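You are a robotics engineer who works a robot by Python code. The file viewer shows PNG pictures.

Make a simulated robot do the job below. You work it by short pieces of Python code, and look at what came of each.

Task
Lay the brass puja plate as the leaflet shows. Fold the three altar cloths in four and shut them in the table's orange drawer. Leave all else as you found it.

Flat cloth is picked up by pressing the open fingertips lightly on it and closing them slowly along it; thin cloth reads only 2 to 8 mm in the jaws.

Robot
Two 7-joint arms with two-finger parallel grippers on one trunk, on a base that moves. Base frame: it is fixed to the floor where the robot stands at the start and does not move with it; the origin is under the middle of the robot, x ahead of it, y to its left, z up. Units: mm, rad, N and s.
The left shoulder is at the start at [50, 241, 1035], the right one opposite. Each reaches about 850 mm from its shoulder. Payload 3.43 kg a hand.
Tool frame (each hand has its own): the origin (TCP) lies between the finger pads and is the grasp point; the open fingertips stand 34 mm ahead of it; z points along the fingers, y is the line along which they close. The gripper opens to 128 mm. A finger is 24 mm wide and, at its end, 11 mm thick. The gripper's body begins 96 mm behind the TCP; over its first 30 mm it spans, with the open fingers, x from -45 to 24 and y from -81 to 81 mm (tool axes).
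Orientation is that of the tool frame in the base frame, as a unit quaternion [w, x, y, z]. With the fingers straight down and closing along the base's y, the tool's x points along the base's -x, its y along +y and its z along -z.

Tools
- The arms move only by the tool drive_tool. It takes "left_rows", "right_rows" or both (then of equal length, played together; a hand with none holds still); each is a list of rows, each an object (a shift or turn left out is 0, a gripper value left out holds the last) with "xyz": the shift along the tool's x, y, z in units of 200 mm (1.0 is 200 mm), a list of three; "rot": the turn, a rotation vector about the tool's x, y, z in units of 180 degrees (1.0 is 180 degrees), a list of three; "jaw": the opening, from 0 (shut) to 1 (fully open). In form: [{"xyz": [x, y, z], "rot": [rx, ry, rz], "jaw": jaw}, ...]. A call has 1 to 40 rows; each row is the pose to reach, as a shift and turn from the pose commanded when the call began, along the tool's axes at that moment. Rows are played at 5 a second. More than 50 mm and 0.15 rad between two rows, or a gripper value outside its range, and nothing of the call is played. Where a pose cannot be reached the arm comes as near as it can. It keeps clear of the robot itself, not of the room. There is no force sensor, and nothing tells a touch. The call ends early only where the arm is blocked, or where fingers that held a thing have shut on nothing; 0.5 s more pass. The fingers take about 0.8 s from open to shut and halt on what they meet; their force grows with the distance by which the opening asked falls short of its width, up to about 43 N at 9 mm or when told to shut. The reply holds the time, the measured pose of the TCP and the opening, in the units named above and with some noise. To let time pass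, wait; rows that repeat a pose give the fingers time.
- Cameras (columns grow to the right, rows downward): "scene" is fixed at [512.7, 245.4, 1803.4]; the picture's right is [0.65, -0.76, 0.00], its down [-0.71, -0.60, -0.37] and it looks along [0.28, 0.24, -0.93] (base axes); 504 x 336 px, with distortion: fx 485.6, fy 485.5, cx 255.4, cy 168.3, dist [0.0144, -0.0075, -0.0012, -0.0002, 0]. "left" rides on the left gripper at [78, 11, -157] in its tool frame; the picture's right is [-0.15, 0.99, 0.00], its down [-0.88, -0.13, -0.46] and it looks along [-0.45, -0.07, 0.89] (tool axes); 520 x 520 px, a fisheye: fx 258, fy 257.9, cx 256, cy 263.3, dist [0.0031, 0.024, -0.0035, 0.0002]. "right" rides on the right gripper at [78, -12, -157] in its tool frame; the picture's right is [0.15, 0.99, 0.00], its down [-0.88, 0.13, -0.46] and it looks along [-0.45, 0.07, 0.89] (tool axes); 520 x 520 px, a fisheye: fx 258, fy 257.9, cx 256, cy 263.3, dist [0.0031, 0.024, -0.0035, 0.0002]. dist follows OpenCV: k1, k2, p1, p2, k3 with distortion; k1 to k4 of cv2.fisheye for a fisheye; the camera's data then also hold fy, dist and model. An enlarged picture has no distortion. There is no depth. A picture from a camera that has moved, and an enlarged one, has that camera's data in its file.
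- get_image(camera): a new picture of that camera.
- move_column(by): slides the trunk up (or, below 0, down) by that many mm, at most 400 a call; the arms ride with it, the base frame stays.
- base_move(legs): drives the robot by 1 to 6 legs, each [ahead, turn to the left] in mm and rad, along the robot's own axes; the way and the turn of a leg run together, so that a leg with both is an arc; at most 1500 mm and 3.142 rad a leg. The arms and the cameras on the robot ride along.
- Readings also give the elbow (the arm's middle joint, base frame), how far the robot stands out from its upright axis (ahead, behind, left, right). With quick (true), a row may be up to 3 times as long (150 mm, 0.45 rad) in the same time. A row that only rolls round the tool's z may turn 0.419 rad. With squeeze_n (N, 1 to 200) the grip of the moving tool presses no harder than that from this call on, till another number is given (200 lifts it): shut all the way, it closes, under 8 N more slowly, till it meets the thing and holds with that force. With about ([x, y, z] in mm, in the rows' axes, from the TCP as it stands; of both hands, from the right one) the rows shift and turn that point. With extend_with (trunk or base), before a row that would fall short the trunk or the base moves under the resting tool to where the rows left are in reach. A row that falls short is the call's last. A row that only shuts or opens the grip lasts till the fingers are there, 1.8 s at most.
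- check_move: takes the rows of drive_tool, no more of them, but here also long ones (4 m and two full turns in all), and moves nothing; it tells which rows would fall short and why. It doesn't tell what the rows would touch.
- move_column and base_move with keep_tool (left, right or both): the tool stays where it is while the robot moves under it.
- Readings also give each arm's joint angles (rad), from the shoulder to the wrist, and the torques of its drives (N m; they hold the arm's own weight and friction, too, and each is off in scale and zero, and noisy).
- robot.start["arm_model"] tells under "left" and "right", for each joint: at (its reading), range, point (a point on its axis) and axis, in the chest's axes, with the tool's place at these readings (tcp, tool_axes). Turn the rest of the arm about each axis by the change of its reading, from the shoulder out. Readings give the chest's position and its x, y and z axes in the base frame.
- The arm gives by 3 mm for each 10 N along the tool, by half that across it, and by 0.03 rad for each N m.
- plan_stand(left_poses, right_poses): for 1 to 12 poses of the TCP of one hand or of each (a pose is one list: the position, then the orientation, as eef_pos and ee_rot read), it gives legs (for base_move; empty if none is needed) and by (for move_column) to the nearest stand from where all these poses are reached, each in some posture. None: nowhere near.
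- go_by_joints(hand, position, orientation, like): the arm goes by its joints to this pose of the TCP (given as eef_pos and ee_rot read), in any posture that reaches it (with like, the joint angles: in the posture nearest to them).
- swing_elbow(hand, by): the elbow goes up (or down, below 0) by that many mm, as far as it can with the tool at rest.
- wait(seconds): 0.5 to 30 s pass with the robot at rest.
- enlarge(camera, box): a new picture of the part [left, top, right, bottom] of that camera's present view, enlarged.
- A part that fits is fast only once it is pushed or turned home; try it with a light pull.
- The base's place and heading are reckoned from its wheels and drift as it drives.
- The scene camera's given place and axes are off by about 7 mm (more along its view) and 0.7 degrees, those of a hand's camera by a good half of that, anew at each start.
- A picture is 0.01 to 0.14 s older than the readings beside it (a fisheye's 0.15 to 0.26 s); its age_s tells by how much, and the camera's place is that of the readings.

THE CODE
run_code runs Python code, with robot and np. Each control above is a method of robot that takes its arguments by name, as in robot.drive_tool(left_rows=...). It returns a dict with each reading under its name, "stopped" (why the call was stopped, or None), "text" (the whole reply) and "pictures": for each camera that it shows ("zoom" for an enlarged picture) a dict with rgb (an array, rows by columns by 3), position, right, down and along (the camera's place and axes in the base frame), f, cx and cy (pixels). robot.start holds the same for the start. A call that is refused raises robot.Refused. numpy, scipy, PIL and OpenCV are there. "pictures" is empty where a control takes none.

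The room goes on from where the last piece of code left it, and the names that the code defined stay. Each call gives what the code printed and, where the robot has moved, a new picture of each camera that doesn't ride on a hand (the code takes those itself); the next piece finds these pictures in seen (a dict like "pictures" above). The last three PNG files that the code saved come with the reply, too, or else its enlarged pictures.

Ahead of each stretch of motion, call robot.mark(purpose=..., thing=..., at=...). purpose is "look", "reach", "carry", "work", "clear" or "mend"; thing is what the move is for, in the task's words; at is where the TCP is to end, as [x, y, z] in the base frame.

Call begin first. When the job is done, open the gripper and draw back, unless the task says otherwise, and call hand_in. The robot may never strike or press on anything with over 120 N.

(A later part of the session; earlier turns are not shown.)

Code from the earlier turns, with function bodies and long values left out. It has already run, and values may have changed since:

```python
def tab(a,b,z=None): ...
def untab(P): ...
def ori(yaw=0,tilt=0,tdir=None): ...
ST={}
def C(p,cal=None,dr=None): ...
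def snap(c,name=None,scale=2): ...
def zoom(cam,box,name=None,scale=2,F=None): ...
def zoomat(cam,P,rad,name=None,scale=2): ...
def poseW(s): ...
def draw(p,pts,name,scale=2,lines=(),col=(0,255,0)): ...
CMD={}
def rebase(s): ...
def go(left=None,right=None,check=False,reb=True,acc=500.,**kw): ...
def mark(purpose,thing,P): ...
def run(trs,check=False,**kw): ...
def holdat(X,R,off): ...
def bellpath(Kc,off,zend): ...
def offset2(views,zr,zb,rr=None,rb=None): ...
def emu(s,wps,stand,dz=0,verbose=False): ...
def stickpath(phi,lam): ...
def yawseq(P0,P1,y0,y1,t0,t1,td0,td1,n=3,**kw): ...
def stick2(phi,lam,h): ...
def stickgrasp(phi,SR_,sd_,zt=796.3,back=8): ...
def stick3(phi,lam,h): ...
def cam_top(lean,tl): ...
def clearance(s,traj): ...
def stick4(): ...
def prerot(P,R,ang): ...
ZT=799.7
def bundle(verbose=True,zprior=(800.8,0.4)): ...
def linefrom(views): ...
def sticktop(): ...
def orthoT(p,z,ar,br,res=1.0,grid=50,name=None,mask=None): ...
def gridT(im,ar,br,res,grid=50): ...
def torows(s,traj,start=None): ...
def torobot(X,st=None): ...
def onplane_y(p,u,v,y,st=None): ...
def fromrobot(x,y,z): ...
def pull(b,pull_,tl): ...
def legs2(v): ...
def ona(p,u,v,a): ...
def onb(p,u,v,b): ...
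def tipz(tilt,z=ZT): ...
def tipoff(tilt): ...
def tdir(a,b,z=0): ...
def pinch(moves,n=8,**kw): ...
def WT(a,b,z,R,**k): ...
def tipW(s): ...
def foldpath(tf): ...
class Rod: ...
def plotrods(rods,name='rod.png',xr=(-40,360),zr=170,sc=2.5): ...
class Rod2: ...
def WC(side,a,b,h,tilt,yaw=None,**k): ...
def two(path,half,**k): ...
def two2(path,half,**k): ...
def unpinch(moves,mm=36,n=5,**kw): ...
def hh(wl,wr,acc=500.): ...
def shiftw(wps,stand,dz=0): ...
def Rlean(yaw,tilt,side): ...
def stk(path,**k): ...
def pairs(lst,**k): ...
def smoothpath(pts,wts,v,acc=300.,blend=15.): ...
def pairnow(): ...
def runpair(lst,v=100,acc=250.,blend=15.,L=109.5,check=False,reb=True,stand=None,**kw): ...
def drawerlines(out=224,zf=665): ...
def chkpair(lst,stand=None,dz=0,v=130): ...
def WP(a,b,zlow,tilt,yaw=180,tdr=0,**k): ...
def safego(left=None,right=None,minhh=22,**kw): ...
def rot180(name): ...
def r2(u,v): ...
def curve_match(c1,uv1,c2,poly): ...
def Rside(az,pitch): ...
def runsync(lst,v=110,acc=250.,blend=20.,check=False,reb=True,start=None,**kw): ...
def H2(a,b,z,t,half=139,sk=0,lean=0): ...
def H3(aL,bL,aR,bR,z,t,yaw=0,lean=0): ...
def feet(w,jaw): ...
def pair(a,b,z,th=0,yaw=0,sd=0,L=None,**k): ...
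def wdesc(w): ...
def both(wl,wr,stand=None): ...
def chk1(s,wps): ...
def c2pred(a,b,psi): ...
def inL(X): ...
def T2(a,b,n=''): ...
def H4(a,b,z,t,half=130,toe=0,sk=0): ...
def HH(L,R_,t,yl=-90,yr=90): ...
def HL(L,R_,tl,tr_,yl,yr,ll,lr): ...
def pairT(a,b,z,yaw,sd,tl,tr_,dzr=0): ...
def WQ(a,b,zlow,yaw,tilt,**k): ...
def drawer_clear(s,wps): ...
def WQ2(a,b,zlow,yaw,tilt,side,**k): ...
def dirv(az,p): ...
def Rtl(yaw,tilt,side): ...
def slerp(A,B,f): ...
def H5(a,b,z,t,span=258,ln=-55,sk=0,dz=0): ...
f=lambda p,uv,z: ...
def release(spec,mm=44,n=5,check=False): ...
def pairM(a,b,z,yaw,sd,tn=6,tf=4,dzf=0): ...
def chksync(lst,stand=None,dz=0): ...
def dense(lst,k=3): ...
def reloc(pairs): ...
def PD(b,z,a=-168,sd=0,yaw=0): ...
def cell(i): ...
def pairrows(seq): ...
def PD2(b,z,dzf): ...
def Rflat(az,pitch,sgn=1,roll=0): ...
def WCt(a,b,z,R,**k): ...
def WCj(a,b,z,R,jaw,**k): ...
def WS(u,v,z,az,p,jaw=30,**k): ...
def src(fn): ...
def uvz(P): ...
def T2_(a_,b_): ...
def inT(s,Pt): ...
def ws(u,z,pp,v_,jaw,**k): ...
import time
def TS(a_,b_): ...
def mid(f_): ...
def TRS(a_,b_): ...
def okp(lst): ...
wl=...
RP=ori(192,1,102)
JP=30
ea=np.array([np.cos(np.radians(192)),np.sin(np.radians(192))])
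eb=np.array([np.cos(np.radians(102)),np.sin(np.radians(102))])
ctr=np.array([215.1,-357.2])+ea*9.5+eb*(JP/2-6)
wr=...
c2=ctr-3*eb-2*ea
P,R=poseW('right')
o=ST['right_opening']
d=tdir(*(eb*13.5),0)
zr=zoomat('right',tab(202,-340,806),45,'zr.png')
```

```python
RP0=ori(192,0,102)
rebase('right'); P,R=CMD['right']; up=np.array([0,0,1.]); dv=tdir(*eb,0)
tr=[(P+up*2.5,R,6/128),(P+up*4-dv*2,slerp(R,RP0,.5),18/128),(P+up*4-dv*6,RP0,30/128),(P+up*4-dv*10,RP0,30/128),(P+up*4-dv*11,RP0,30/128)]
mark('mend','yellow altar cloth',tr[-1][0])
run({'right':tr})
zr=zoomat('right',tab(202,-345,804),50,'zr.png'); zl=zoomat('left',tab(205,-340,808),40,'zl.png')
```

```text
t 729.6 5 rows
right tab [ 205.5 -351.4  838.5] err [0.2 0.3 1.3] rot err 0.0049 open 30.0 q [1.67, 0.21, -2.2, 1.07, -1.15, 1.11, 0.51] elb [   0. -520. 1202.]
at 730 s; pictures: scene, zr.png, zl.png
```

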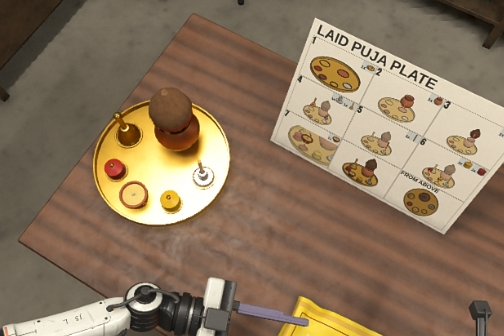

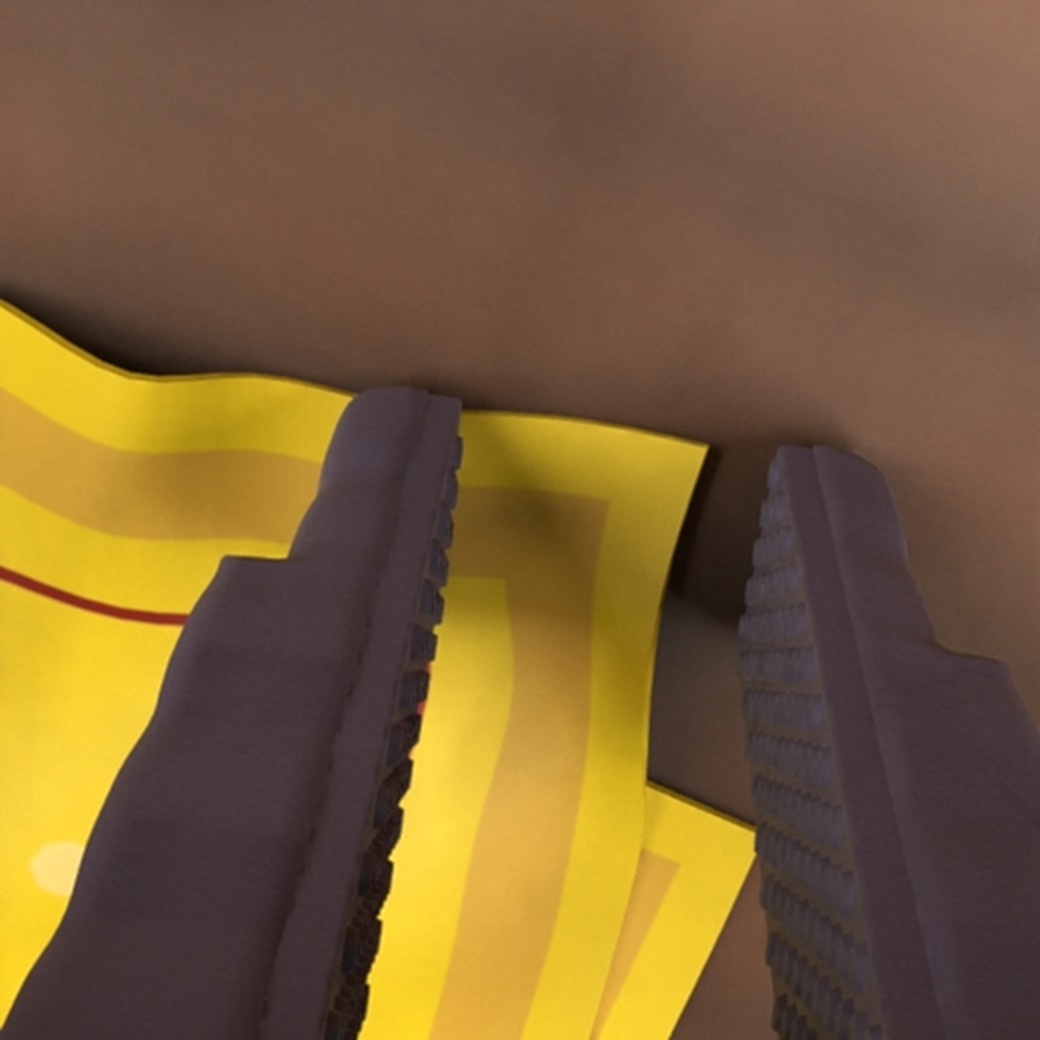

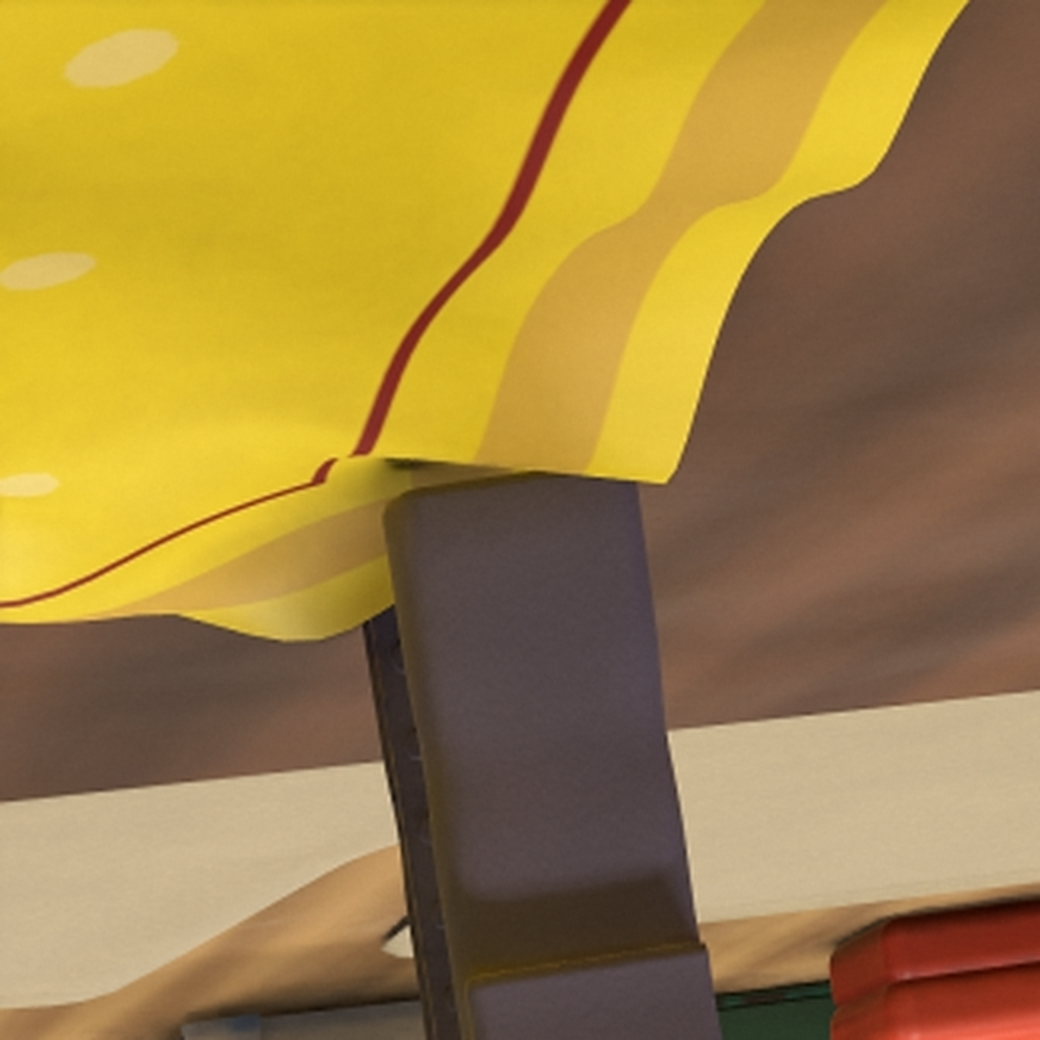

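```python
c3=tipW('right')[:2]+ea*0.5+eb*1.0
go(right=[WT(*c3,ZT+0.0,ori(192,0.3,282),v=25,blend=0)])
P,R=poseW('right'); o=ST['right_opening']; print([untab(P+R@np.array([0,sy*(o/2+5),34.])).round(1).tolist() for sy in(-1,1)])
pinch({'right':np.zeros(3)},n=7)
zr=zoomat('right',tab(202,-350,806),45,'zr.png'); zl=zoomat('left',tab(205,-345,808),40,'zl.png')
```

```text
t 730.3 1 rows
right tab [ 205.1 -350.1  835.9] err [-0.4 -0.3 -2.2] rot err 0.0133 open 30.0 q [1.67, 0.21, -2.2, 1.08, -1.17, 1.09, 0.52] elb [  -0. -521. 1202.]
[[201.2, -330.5, 801.9], [209.8, -369.6, 801.9]]
t 733.6 8 rows
right tab [ 205.5 -347.3  841.1] err [-0.3 -3.1 -7.4] rot err 0.0186 open 1.9 q [1.68, 0.22, -2.2, 1.09, -1.17, 1.09, 0.53] elb [  -0. -521. 1205.]
at 734 s; pictures: scene, zr.png, zl.png
```

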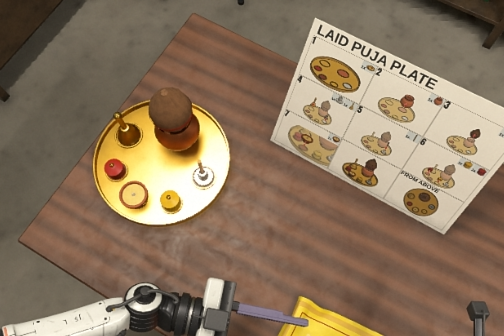

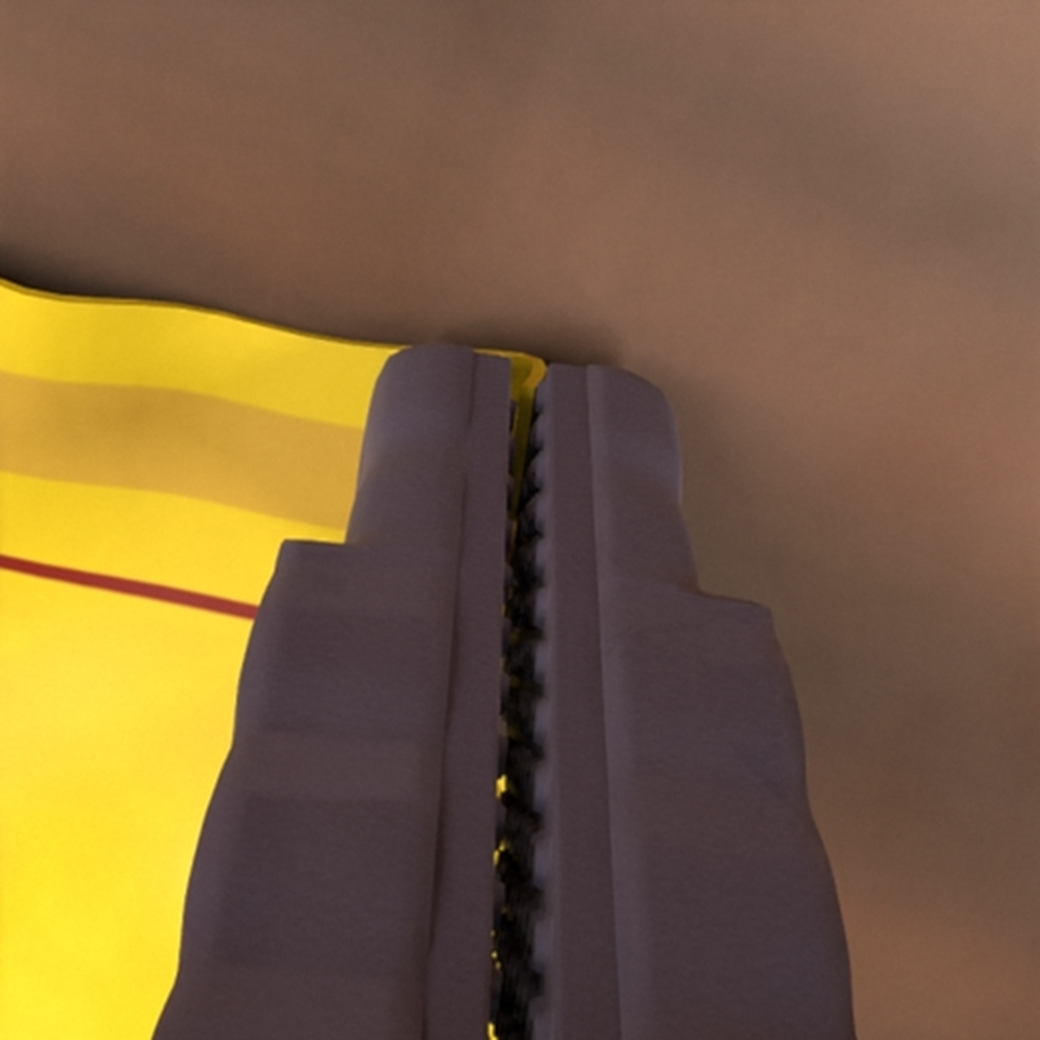

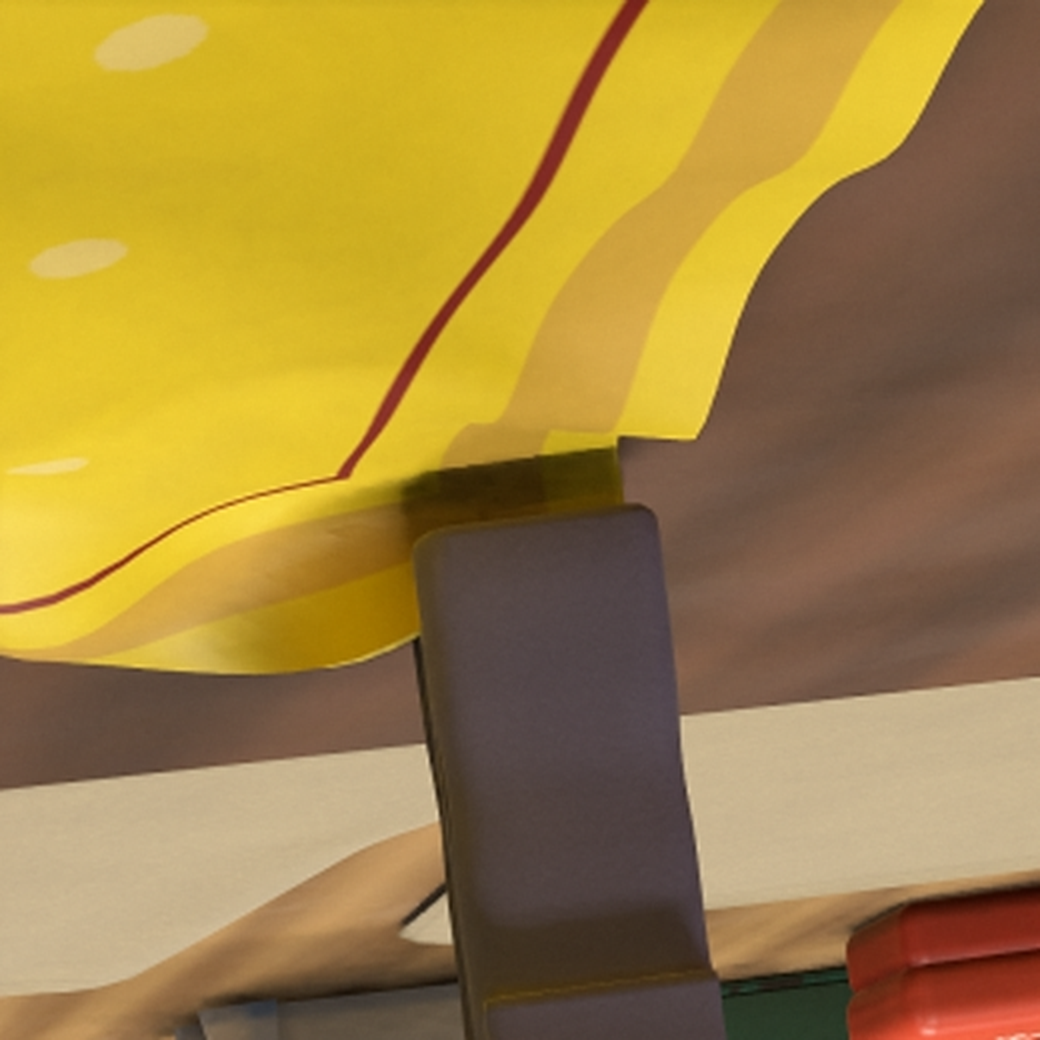

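```python
wps=[WT(204,-338,865,ori(196,3,100),v=120,blend=30),WT(205,-320,1020,ori(232,18,75),v=170,blend=80),WT(205,-330,1245,ori(305,33,92),v=140,blend=0)]
print(chk1('right',wps))
mark('mend','yellow altar cloth',wps[-1]['P'])
safego(right=wps)
time.sleep(3.6)
pl=snap('left','l.png'); pr=snap('right','r.png'); ps=snap('scene')
```

```text
ok
19 rows; every row is in reach
t 738.1 19 rows
right tab [ 209.4 -348.4 1266.2] err [-3.7 -0.7  7.3] rot err 0.0139 open 1.9 q [2.04, 0.25, -1.51, 0.48, -0.92, 1.87, -1.69] elb [ -35. -528. 1323.]
at 744 s; pictures: scene, l.png, r.png
```

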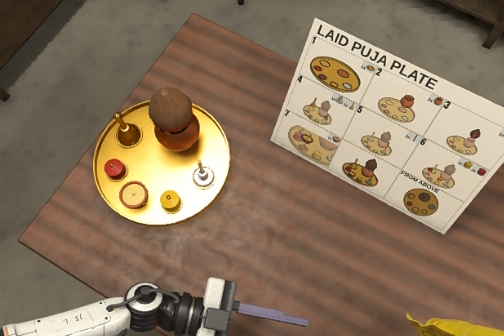

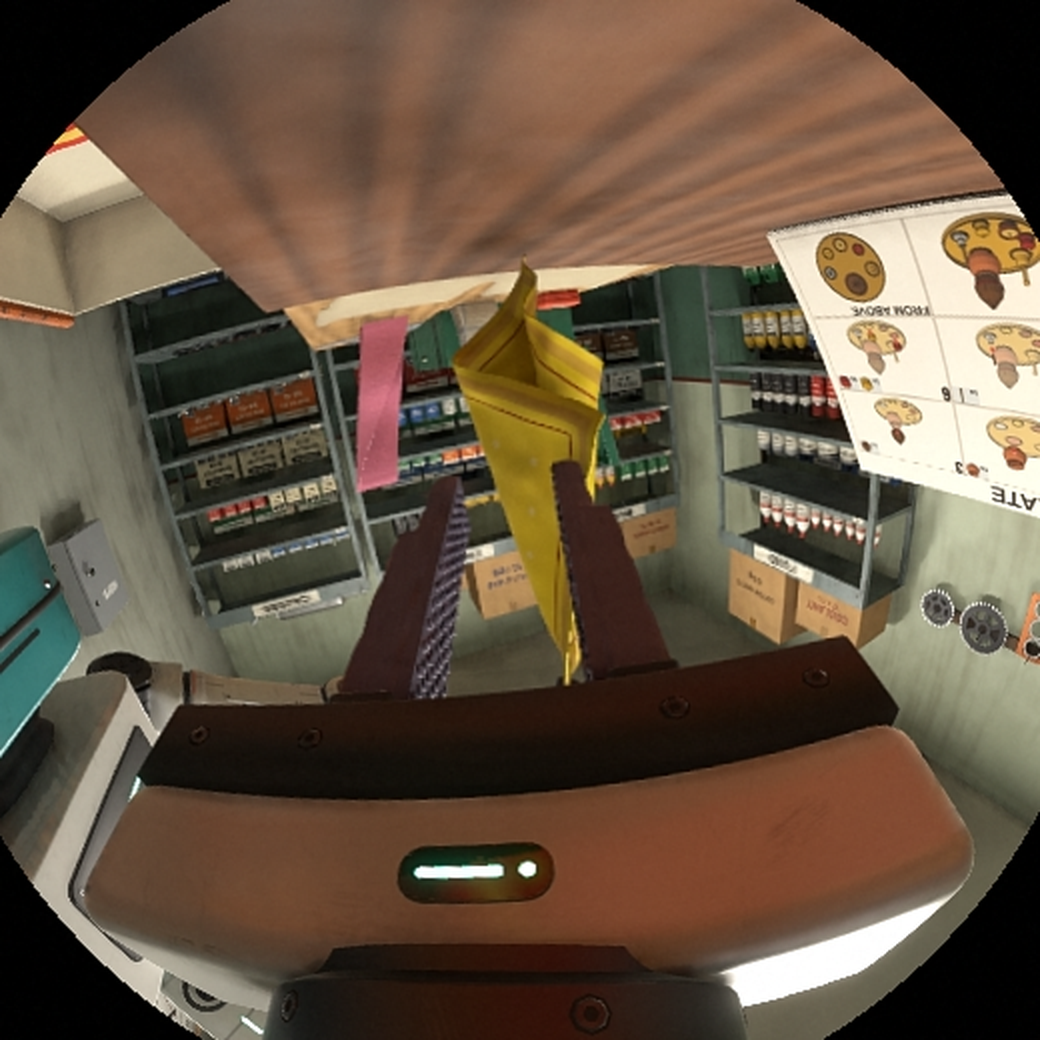

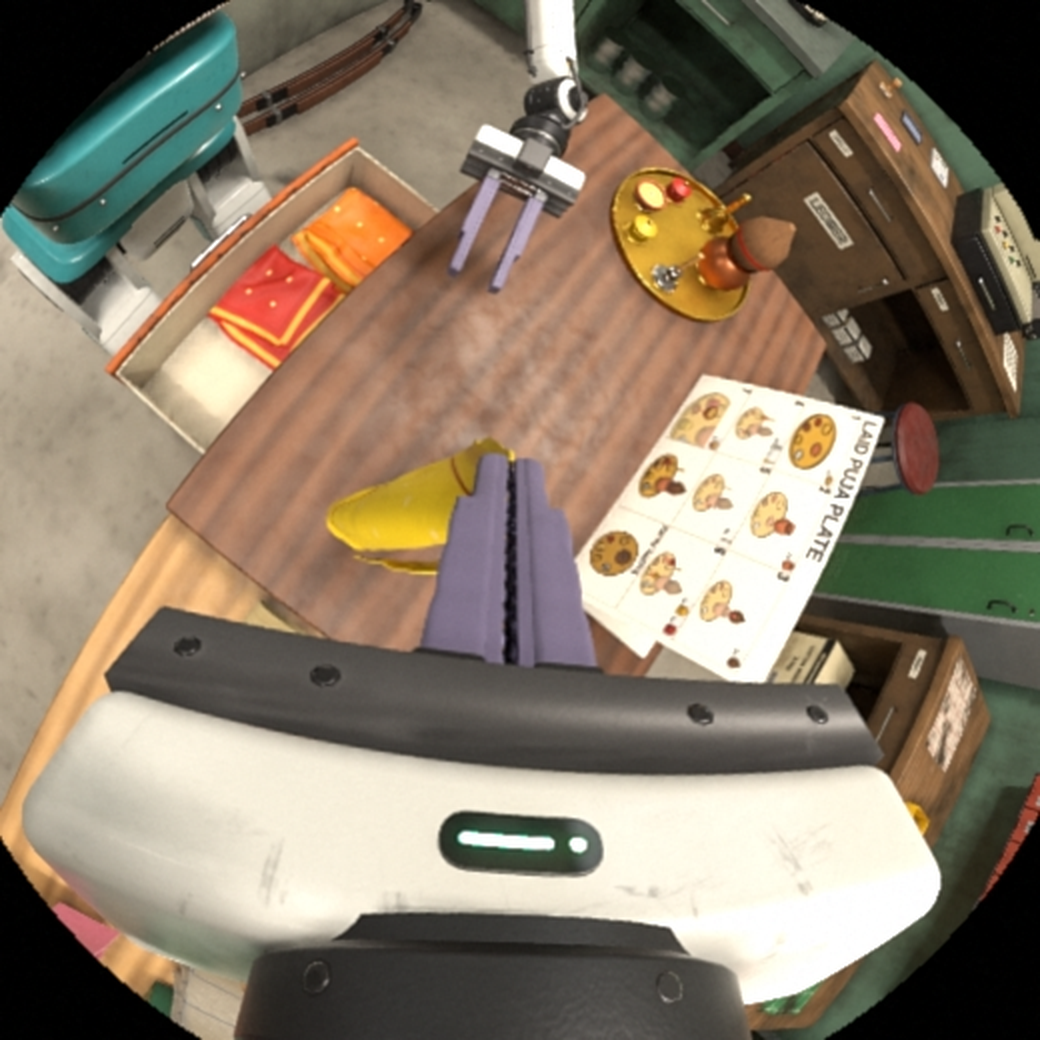

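```python
time.sleep(2)
zl=zoom('left',[220,150,320,250],'zl.png'); zr=zoom('right',[200,195,280,275],'zr.png'); zs=zoom('scene',[394,286,484,336],'zs.png')
```

```text
at 746 s; pictures: zl.png, zr.png, zs.png
```

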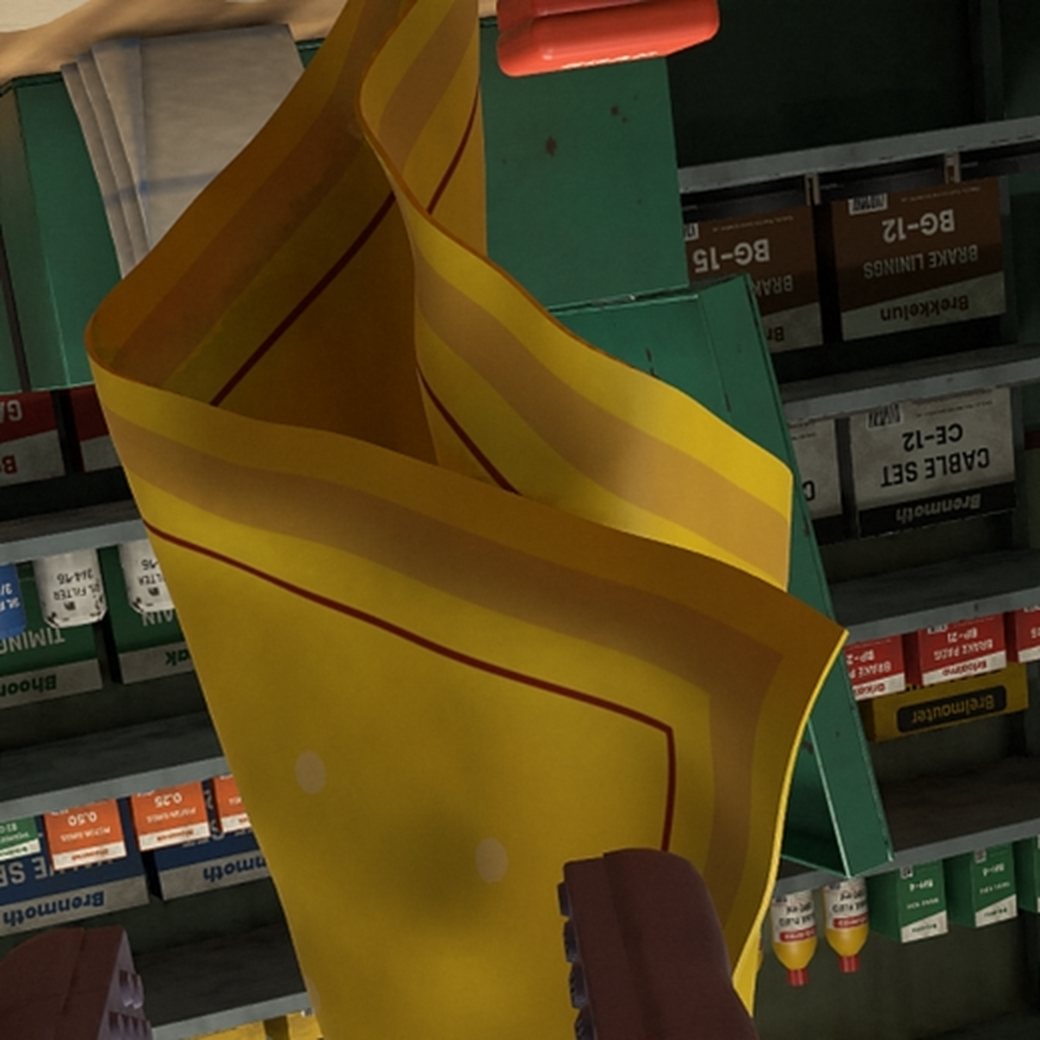

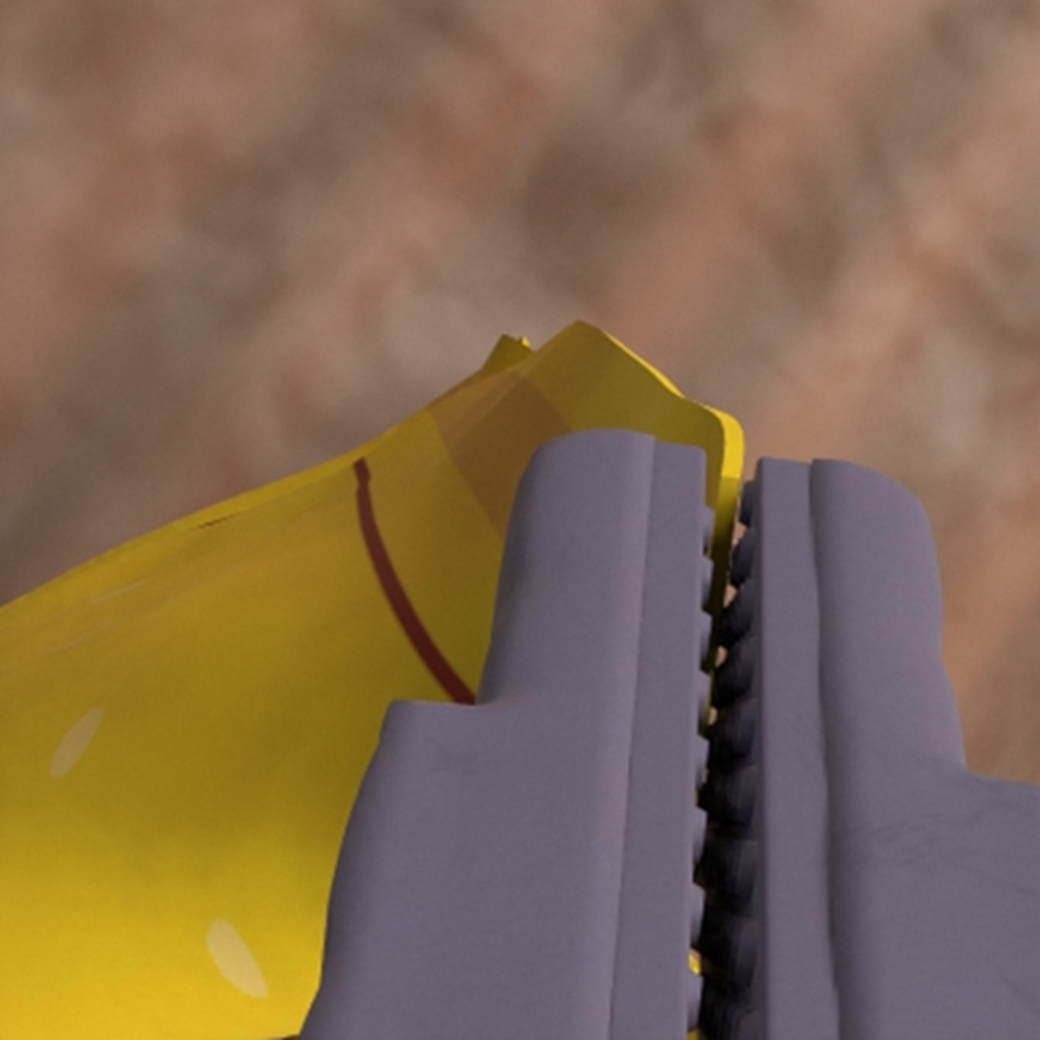

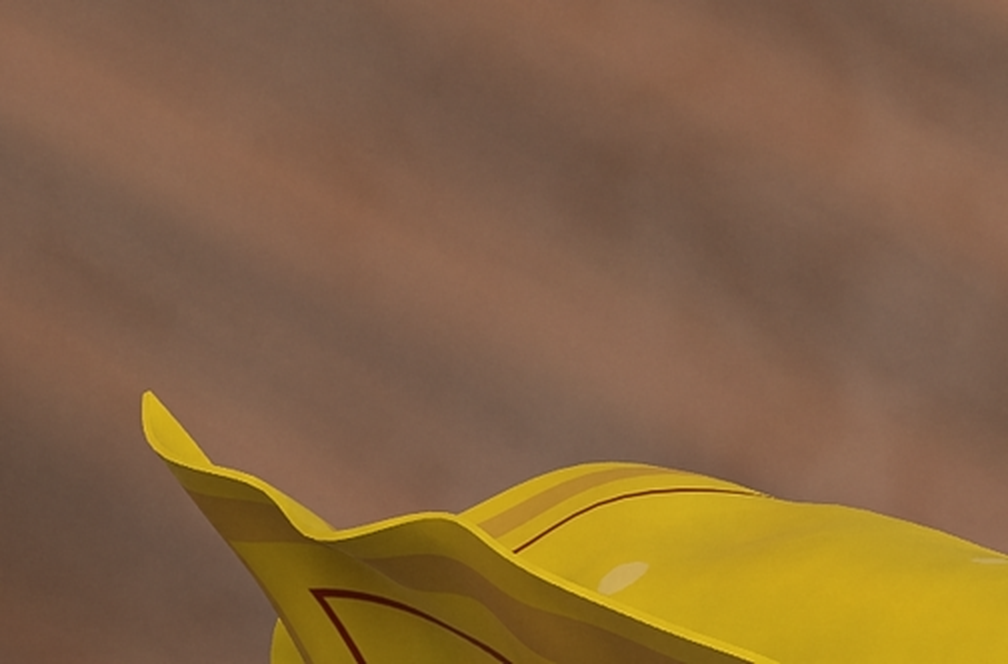

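```python
for a_,b_ in [((845,630),(147,393)),((670,730),(314,592))]: print(TS(a_,b_))
e1l=[(845,632),(815,700),(790,780),(772,880),(752,960),(737,1000)]
for uv in [(143,430),(165,458),(220,470),(280,505),(320,538)]: print('e1',curve_match(C(zs),uv,C(zl),e1l))
redl=[(670,730),(560,692),(450,653),(300,590),(145,523)]
for uv in [(340,630),(360,663)]: print('red bottom',curve_match(C(zs),uv,C(zl),redl))
redv=[(670,730),(671,790),(666,850)]
for uv in [(380,596),(430,612)]: print('red vert',curve_match(C(zs),uv,C(zl),redv))
print(T2_((845,630),(505,335)))
```

```text
(array([ 235.4, -236.4,  949.7]), 2.1)
(array([ 219. , -265.4,  964.3]), 2.0)
e1 (array([ 231.6, -236.6,  951.9]), 0.0, array([838., 649.]))
e1 (array([ 227.7, -239. ,  960.8]), 0.0, array([811., 713.]))
e1 (array([ 229.3, -245.5,  965.8]), 0.0, array([802., 740.]))
e1 (array([ 225.2, -250.4,  984.9]), 0.0, array([775., 863.]))
e1 (array([ 220.5, -253. , 1000.8]), 0.0, array([750., 965.]))
red bottom (array([ 218. , -269.9,  964.5]), 0.1, array([665., 728.]))
red bottom (array([ 215.5, -274.6,  963. ]), 0.1, array([638., 719.]))
red vert (array([ 222.9, -273.5,  966. ]), 2.1, array([670., 730.]))
red vert (array([ 225. , -280.1,  967.1]), 1.4, array([670., 730.]))
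(array([ 228. , -234.3,  947.8]), 3.5)
at 746 s; pictures: none, as the robot has not moved
```

```python
wr=[WT(183,-335,1240,ori(337,32,105),v=70,w=0.35,blend=0)]
wl=[WT(135,-150,952,Rside(-78,6),jaw=30,v=45,w=0.25,blend=0)]
mark('mend','yellow altar cloth',wl[-1]['P'])
safego(left=wl,right=wr)
time.sleep(3.6)
pl=snap('left','l.png'); pr=snap('right','r.png')
```

```text
8 rows; every row is in reach
t 747.5 8 rows
left tab [ 127.8 -117.3  955.4] err [0.1 0.4 0.2] rot err 0.0032 open 29.5 q [1.1, 1.01, -1.59, 1.61, 0.02, 0.73, 1.1] elb [-135.  263. 1102.]
right tab [ 188.1 -352.2 1268.8] err [-0.4 -0.3  0. ] rot err 0.0052 open 1.9 q [2.04, 0.18, -1.47, 0.36, -0.95, 2.02, -2.25] elb [ -32. -507. 1326.]
at 751 s; pictures: scene, l.png, r.png
```

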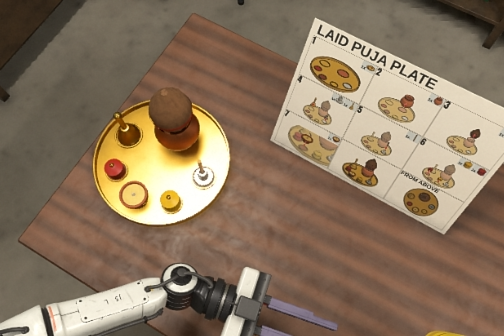

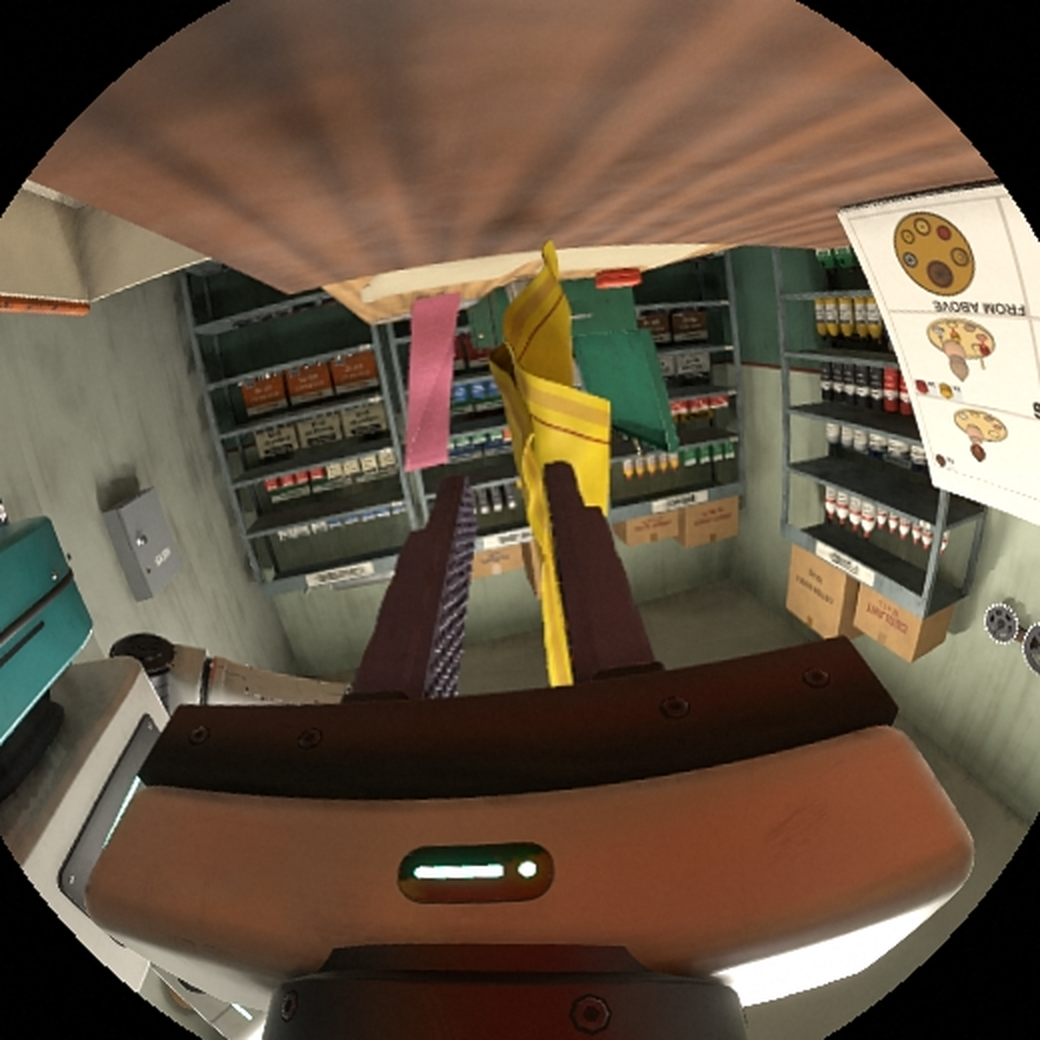

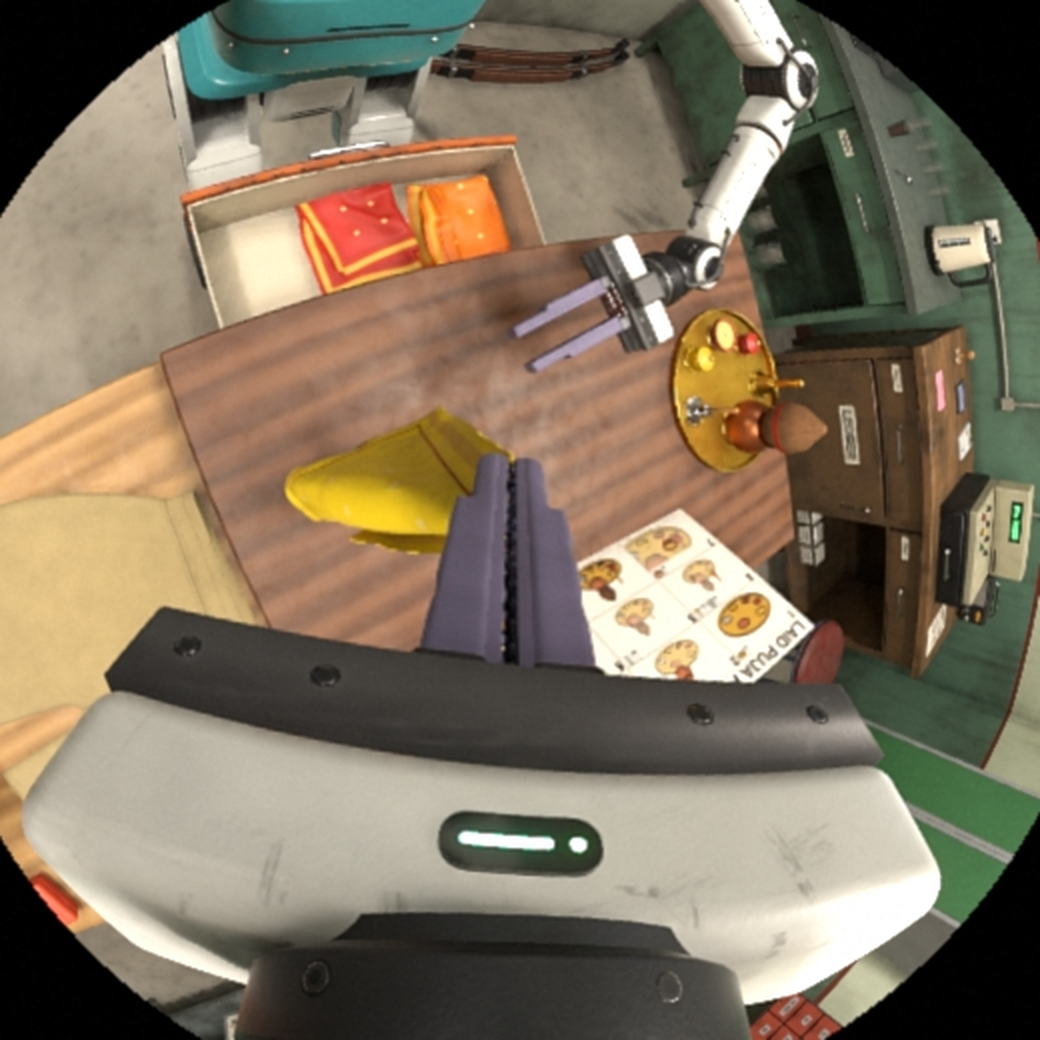

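```python
time.sleep(2)
zl=zoom('left',[215,155,325,265],'zl.png'); zr=zoom('right',[165,175,265,275],'zr.png'); zs=zoom('scene',[374,286,474,336],'zs.png')
```

```text
at 751 s; pictures: zl.png, zr.png, zs.png
```

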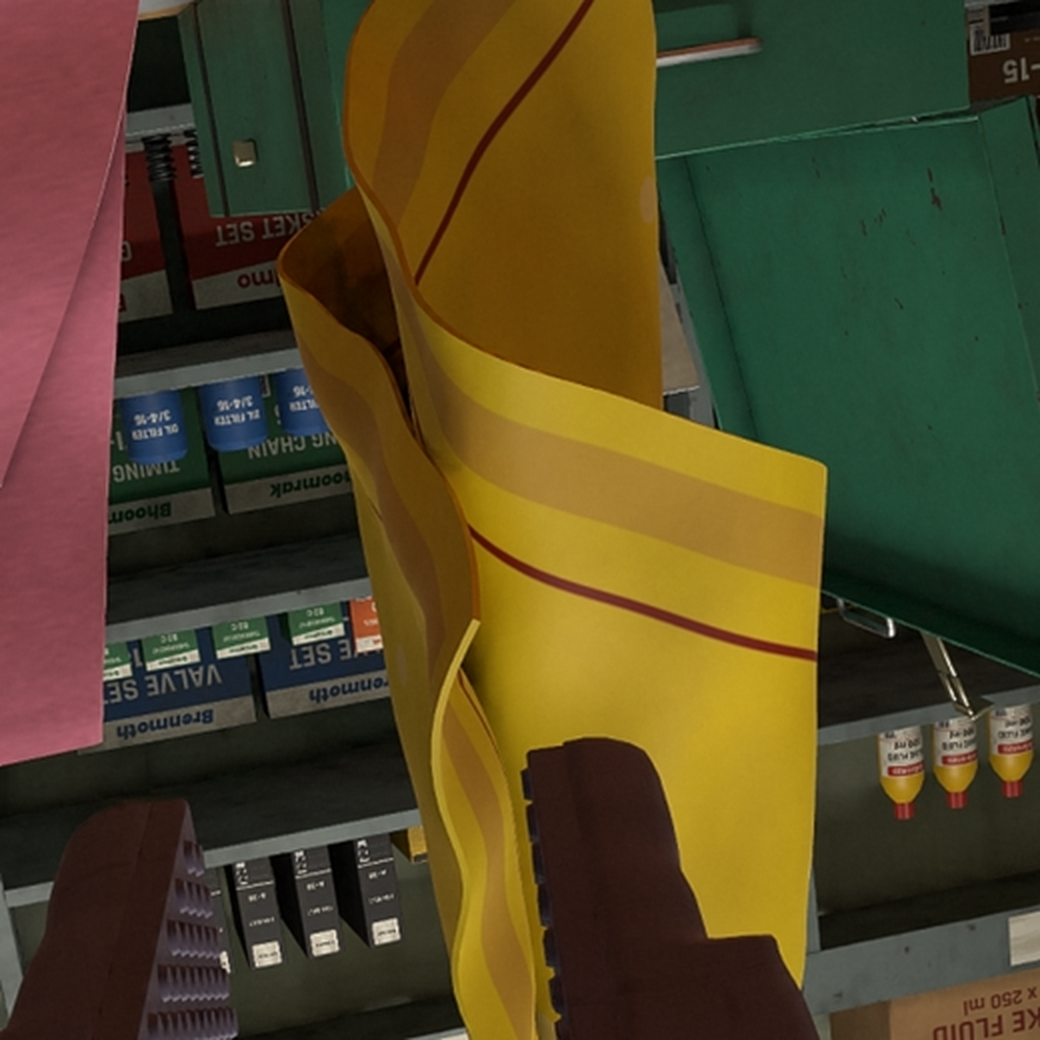

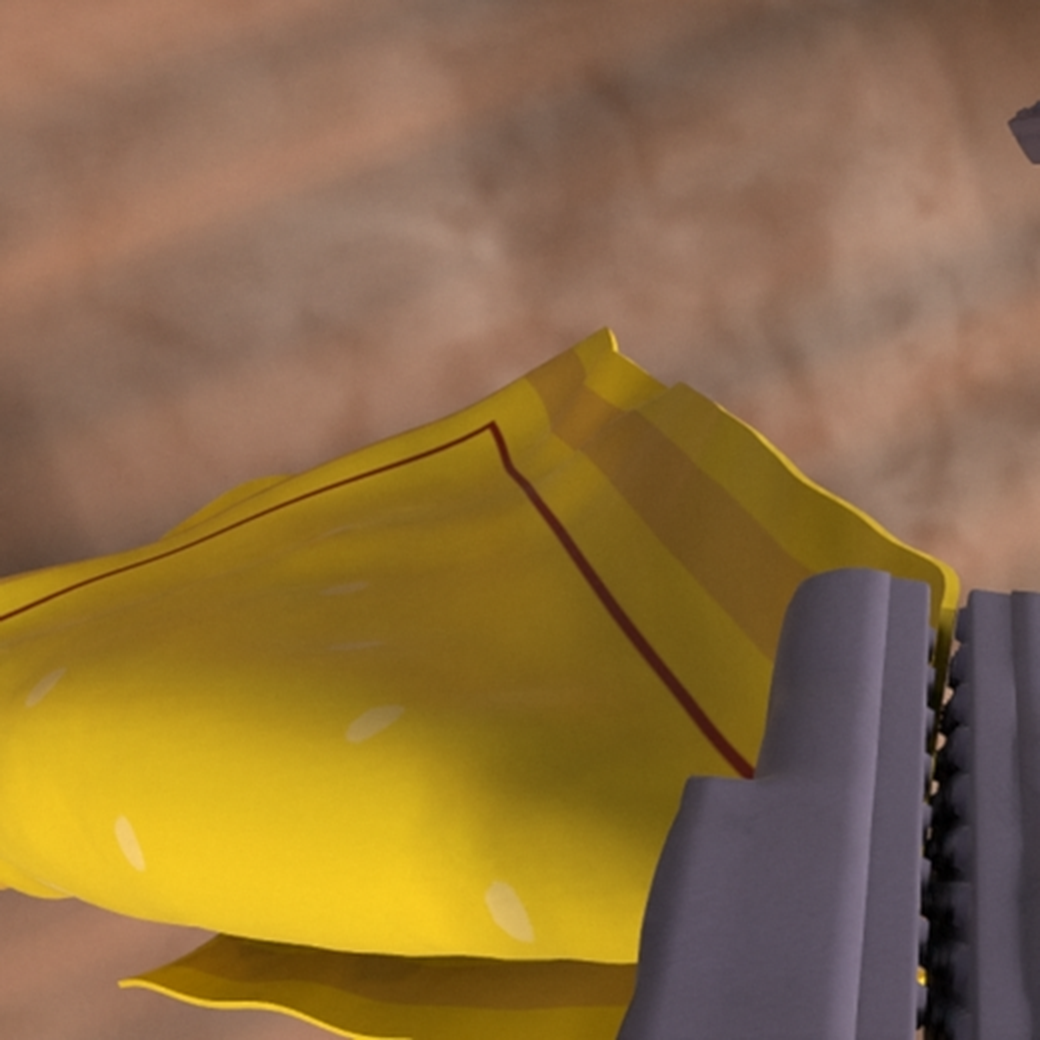

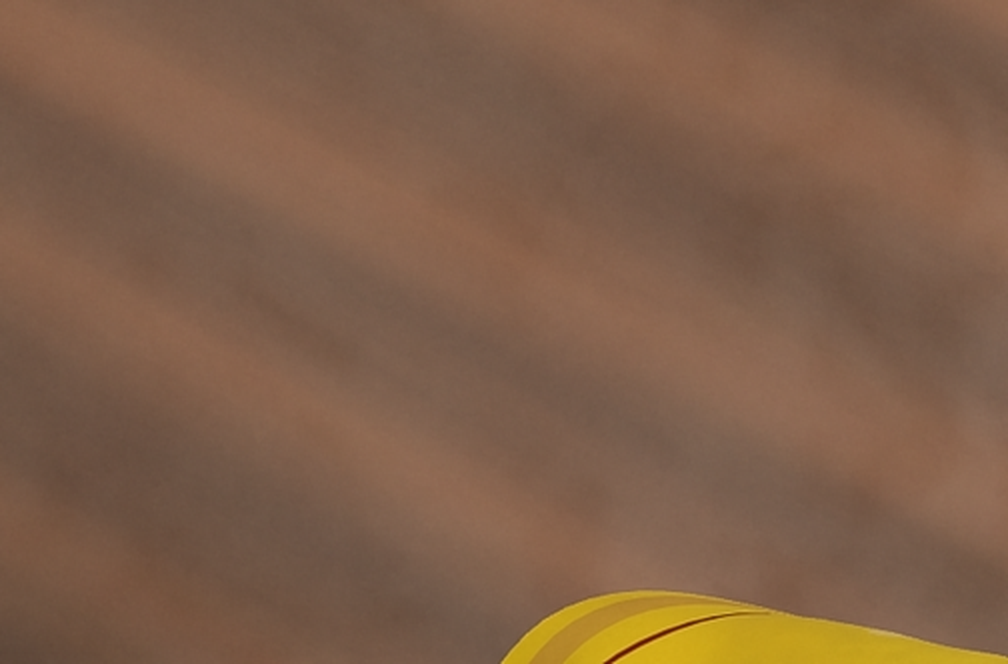

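```python
print('corner',T2_((475,621),(608,328)))
bl=[(475,621),(477,570),(465,515),(440,475),(410,430),(385,360),(350,325),(300,285)]
for uv in [(570,350),(525,378),(470,405),(400,430),(300,473)]: print('bottom',curve_match(C(zr),uv,C(zl),bl))
e1l=[(475,621),(455,665),(438,720),(438,780),(455,850),(465,890),(457,950),(460,1000),(470,1040)]
for uv in [(615,345),(640,368),(665,385),(682,382)]: print('e1',curve_match(C(zr),uv,C(zl),e1l))
```

```text
corner (array([ 165.2, -247.6,  948. ]), 2.5)
bottom (array([ 165.6, -250.4,  927.6]), 0.0, array([434., 466.]))
bottom (array([ 167.8, -261.8,  928.8]), 0.0, array([432., 464.]))
bottom (array([ 169.3, -274.5,  928.4]), 0.0, array([424., 451.]))
bottom (array([ 169.7, -288.5,  923.7]), 0.0, array([403., 410.]))
bottom (array([ 171.6, -309.2,  917.5]), 0.0, array([382., 357.]))
e1 (array([ 166.1, -249.4,  952. ]), 0.0, array([463., 647.]))
e1 (array([ 164.8, -269.9, 1016.9]), 1.9, array([ 469., 1037.]))
e1 (array([ 166.7, -267.2, 1016.7]), 4.2, array([ 470., 1038.]))
e1 (array([ 166.7, -263.9, 1015.6]), 4.8, array([ 470., 1038.]))
at 751 s; pictures: none, as the robot has not moved
```

```python
Cn=np.array([164.5,-247.6,947.5]); R_=Rside(-81,18)
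zt=untab(tab(0,0,0)+R_[:,2])-untab(tab(0,0,0)); xt=untab(tab(0,0,0)+R_[:,0])-untab(tab(0,0,0))
G=Cn+23*zt-10*xt
wl=[WT(*(G-55*zt),R_,jaw=28,v=110,blend=22),WT(*G,R_,v=50,blend=0)]
print(G,chk1('left',wl))
mark('mend','yellow altar cloth',wl[-1]['P'])
safego(left=wl)
zl=zoom('left',[205,190,305,290],'zl.png')
zr=zoom('right',[165,175,265,275],'zr.png')
```

```text
[ 168.40530348 -272.25711577  949.90317429] ok
10 rows; every row is in reach
t 753.2 10 rows
left tab [ 162.9 -240.1  960. ] err [ 0.5 -0.1  0.4] rot err 0.0032 open 29.5 q [1.41, 0.66, -1.81, 1.53, -0.14, 0.48, 1.42] elb [ -47.  188. 1136.]
at 753 s; pictures: scene, zl.png, zr.png
```

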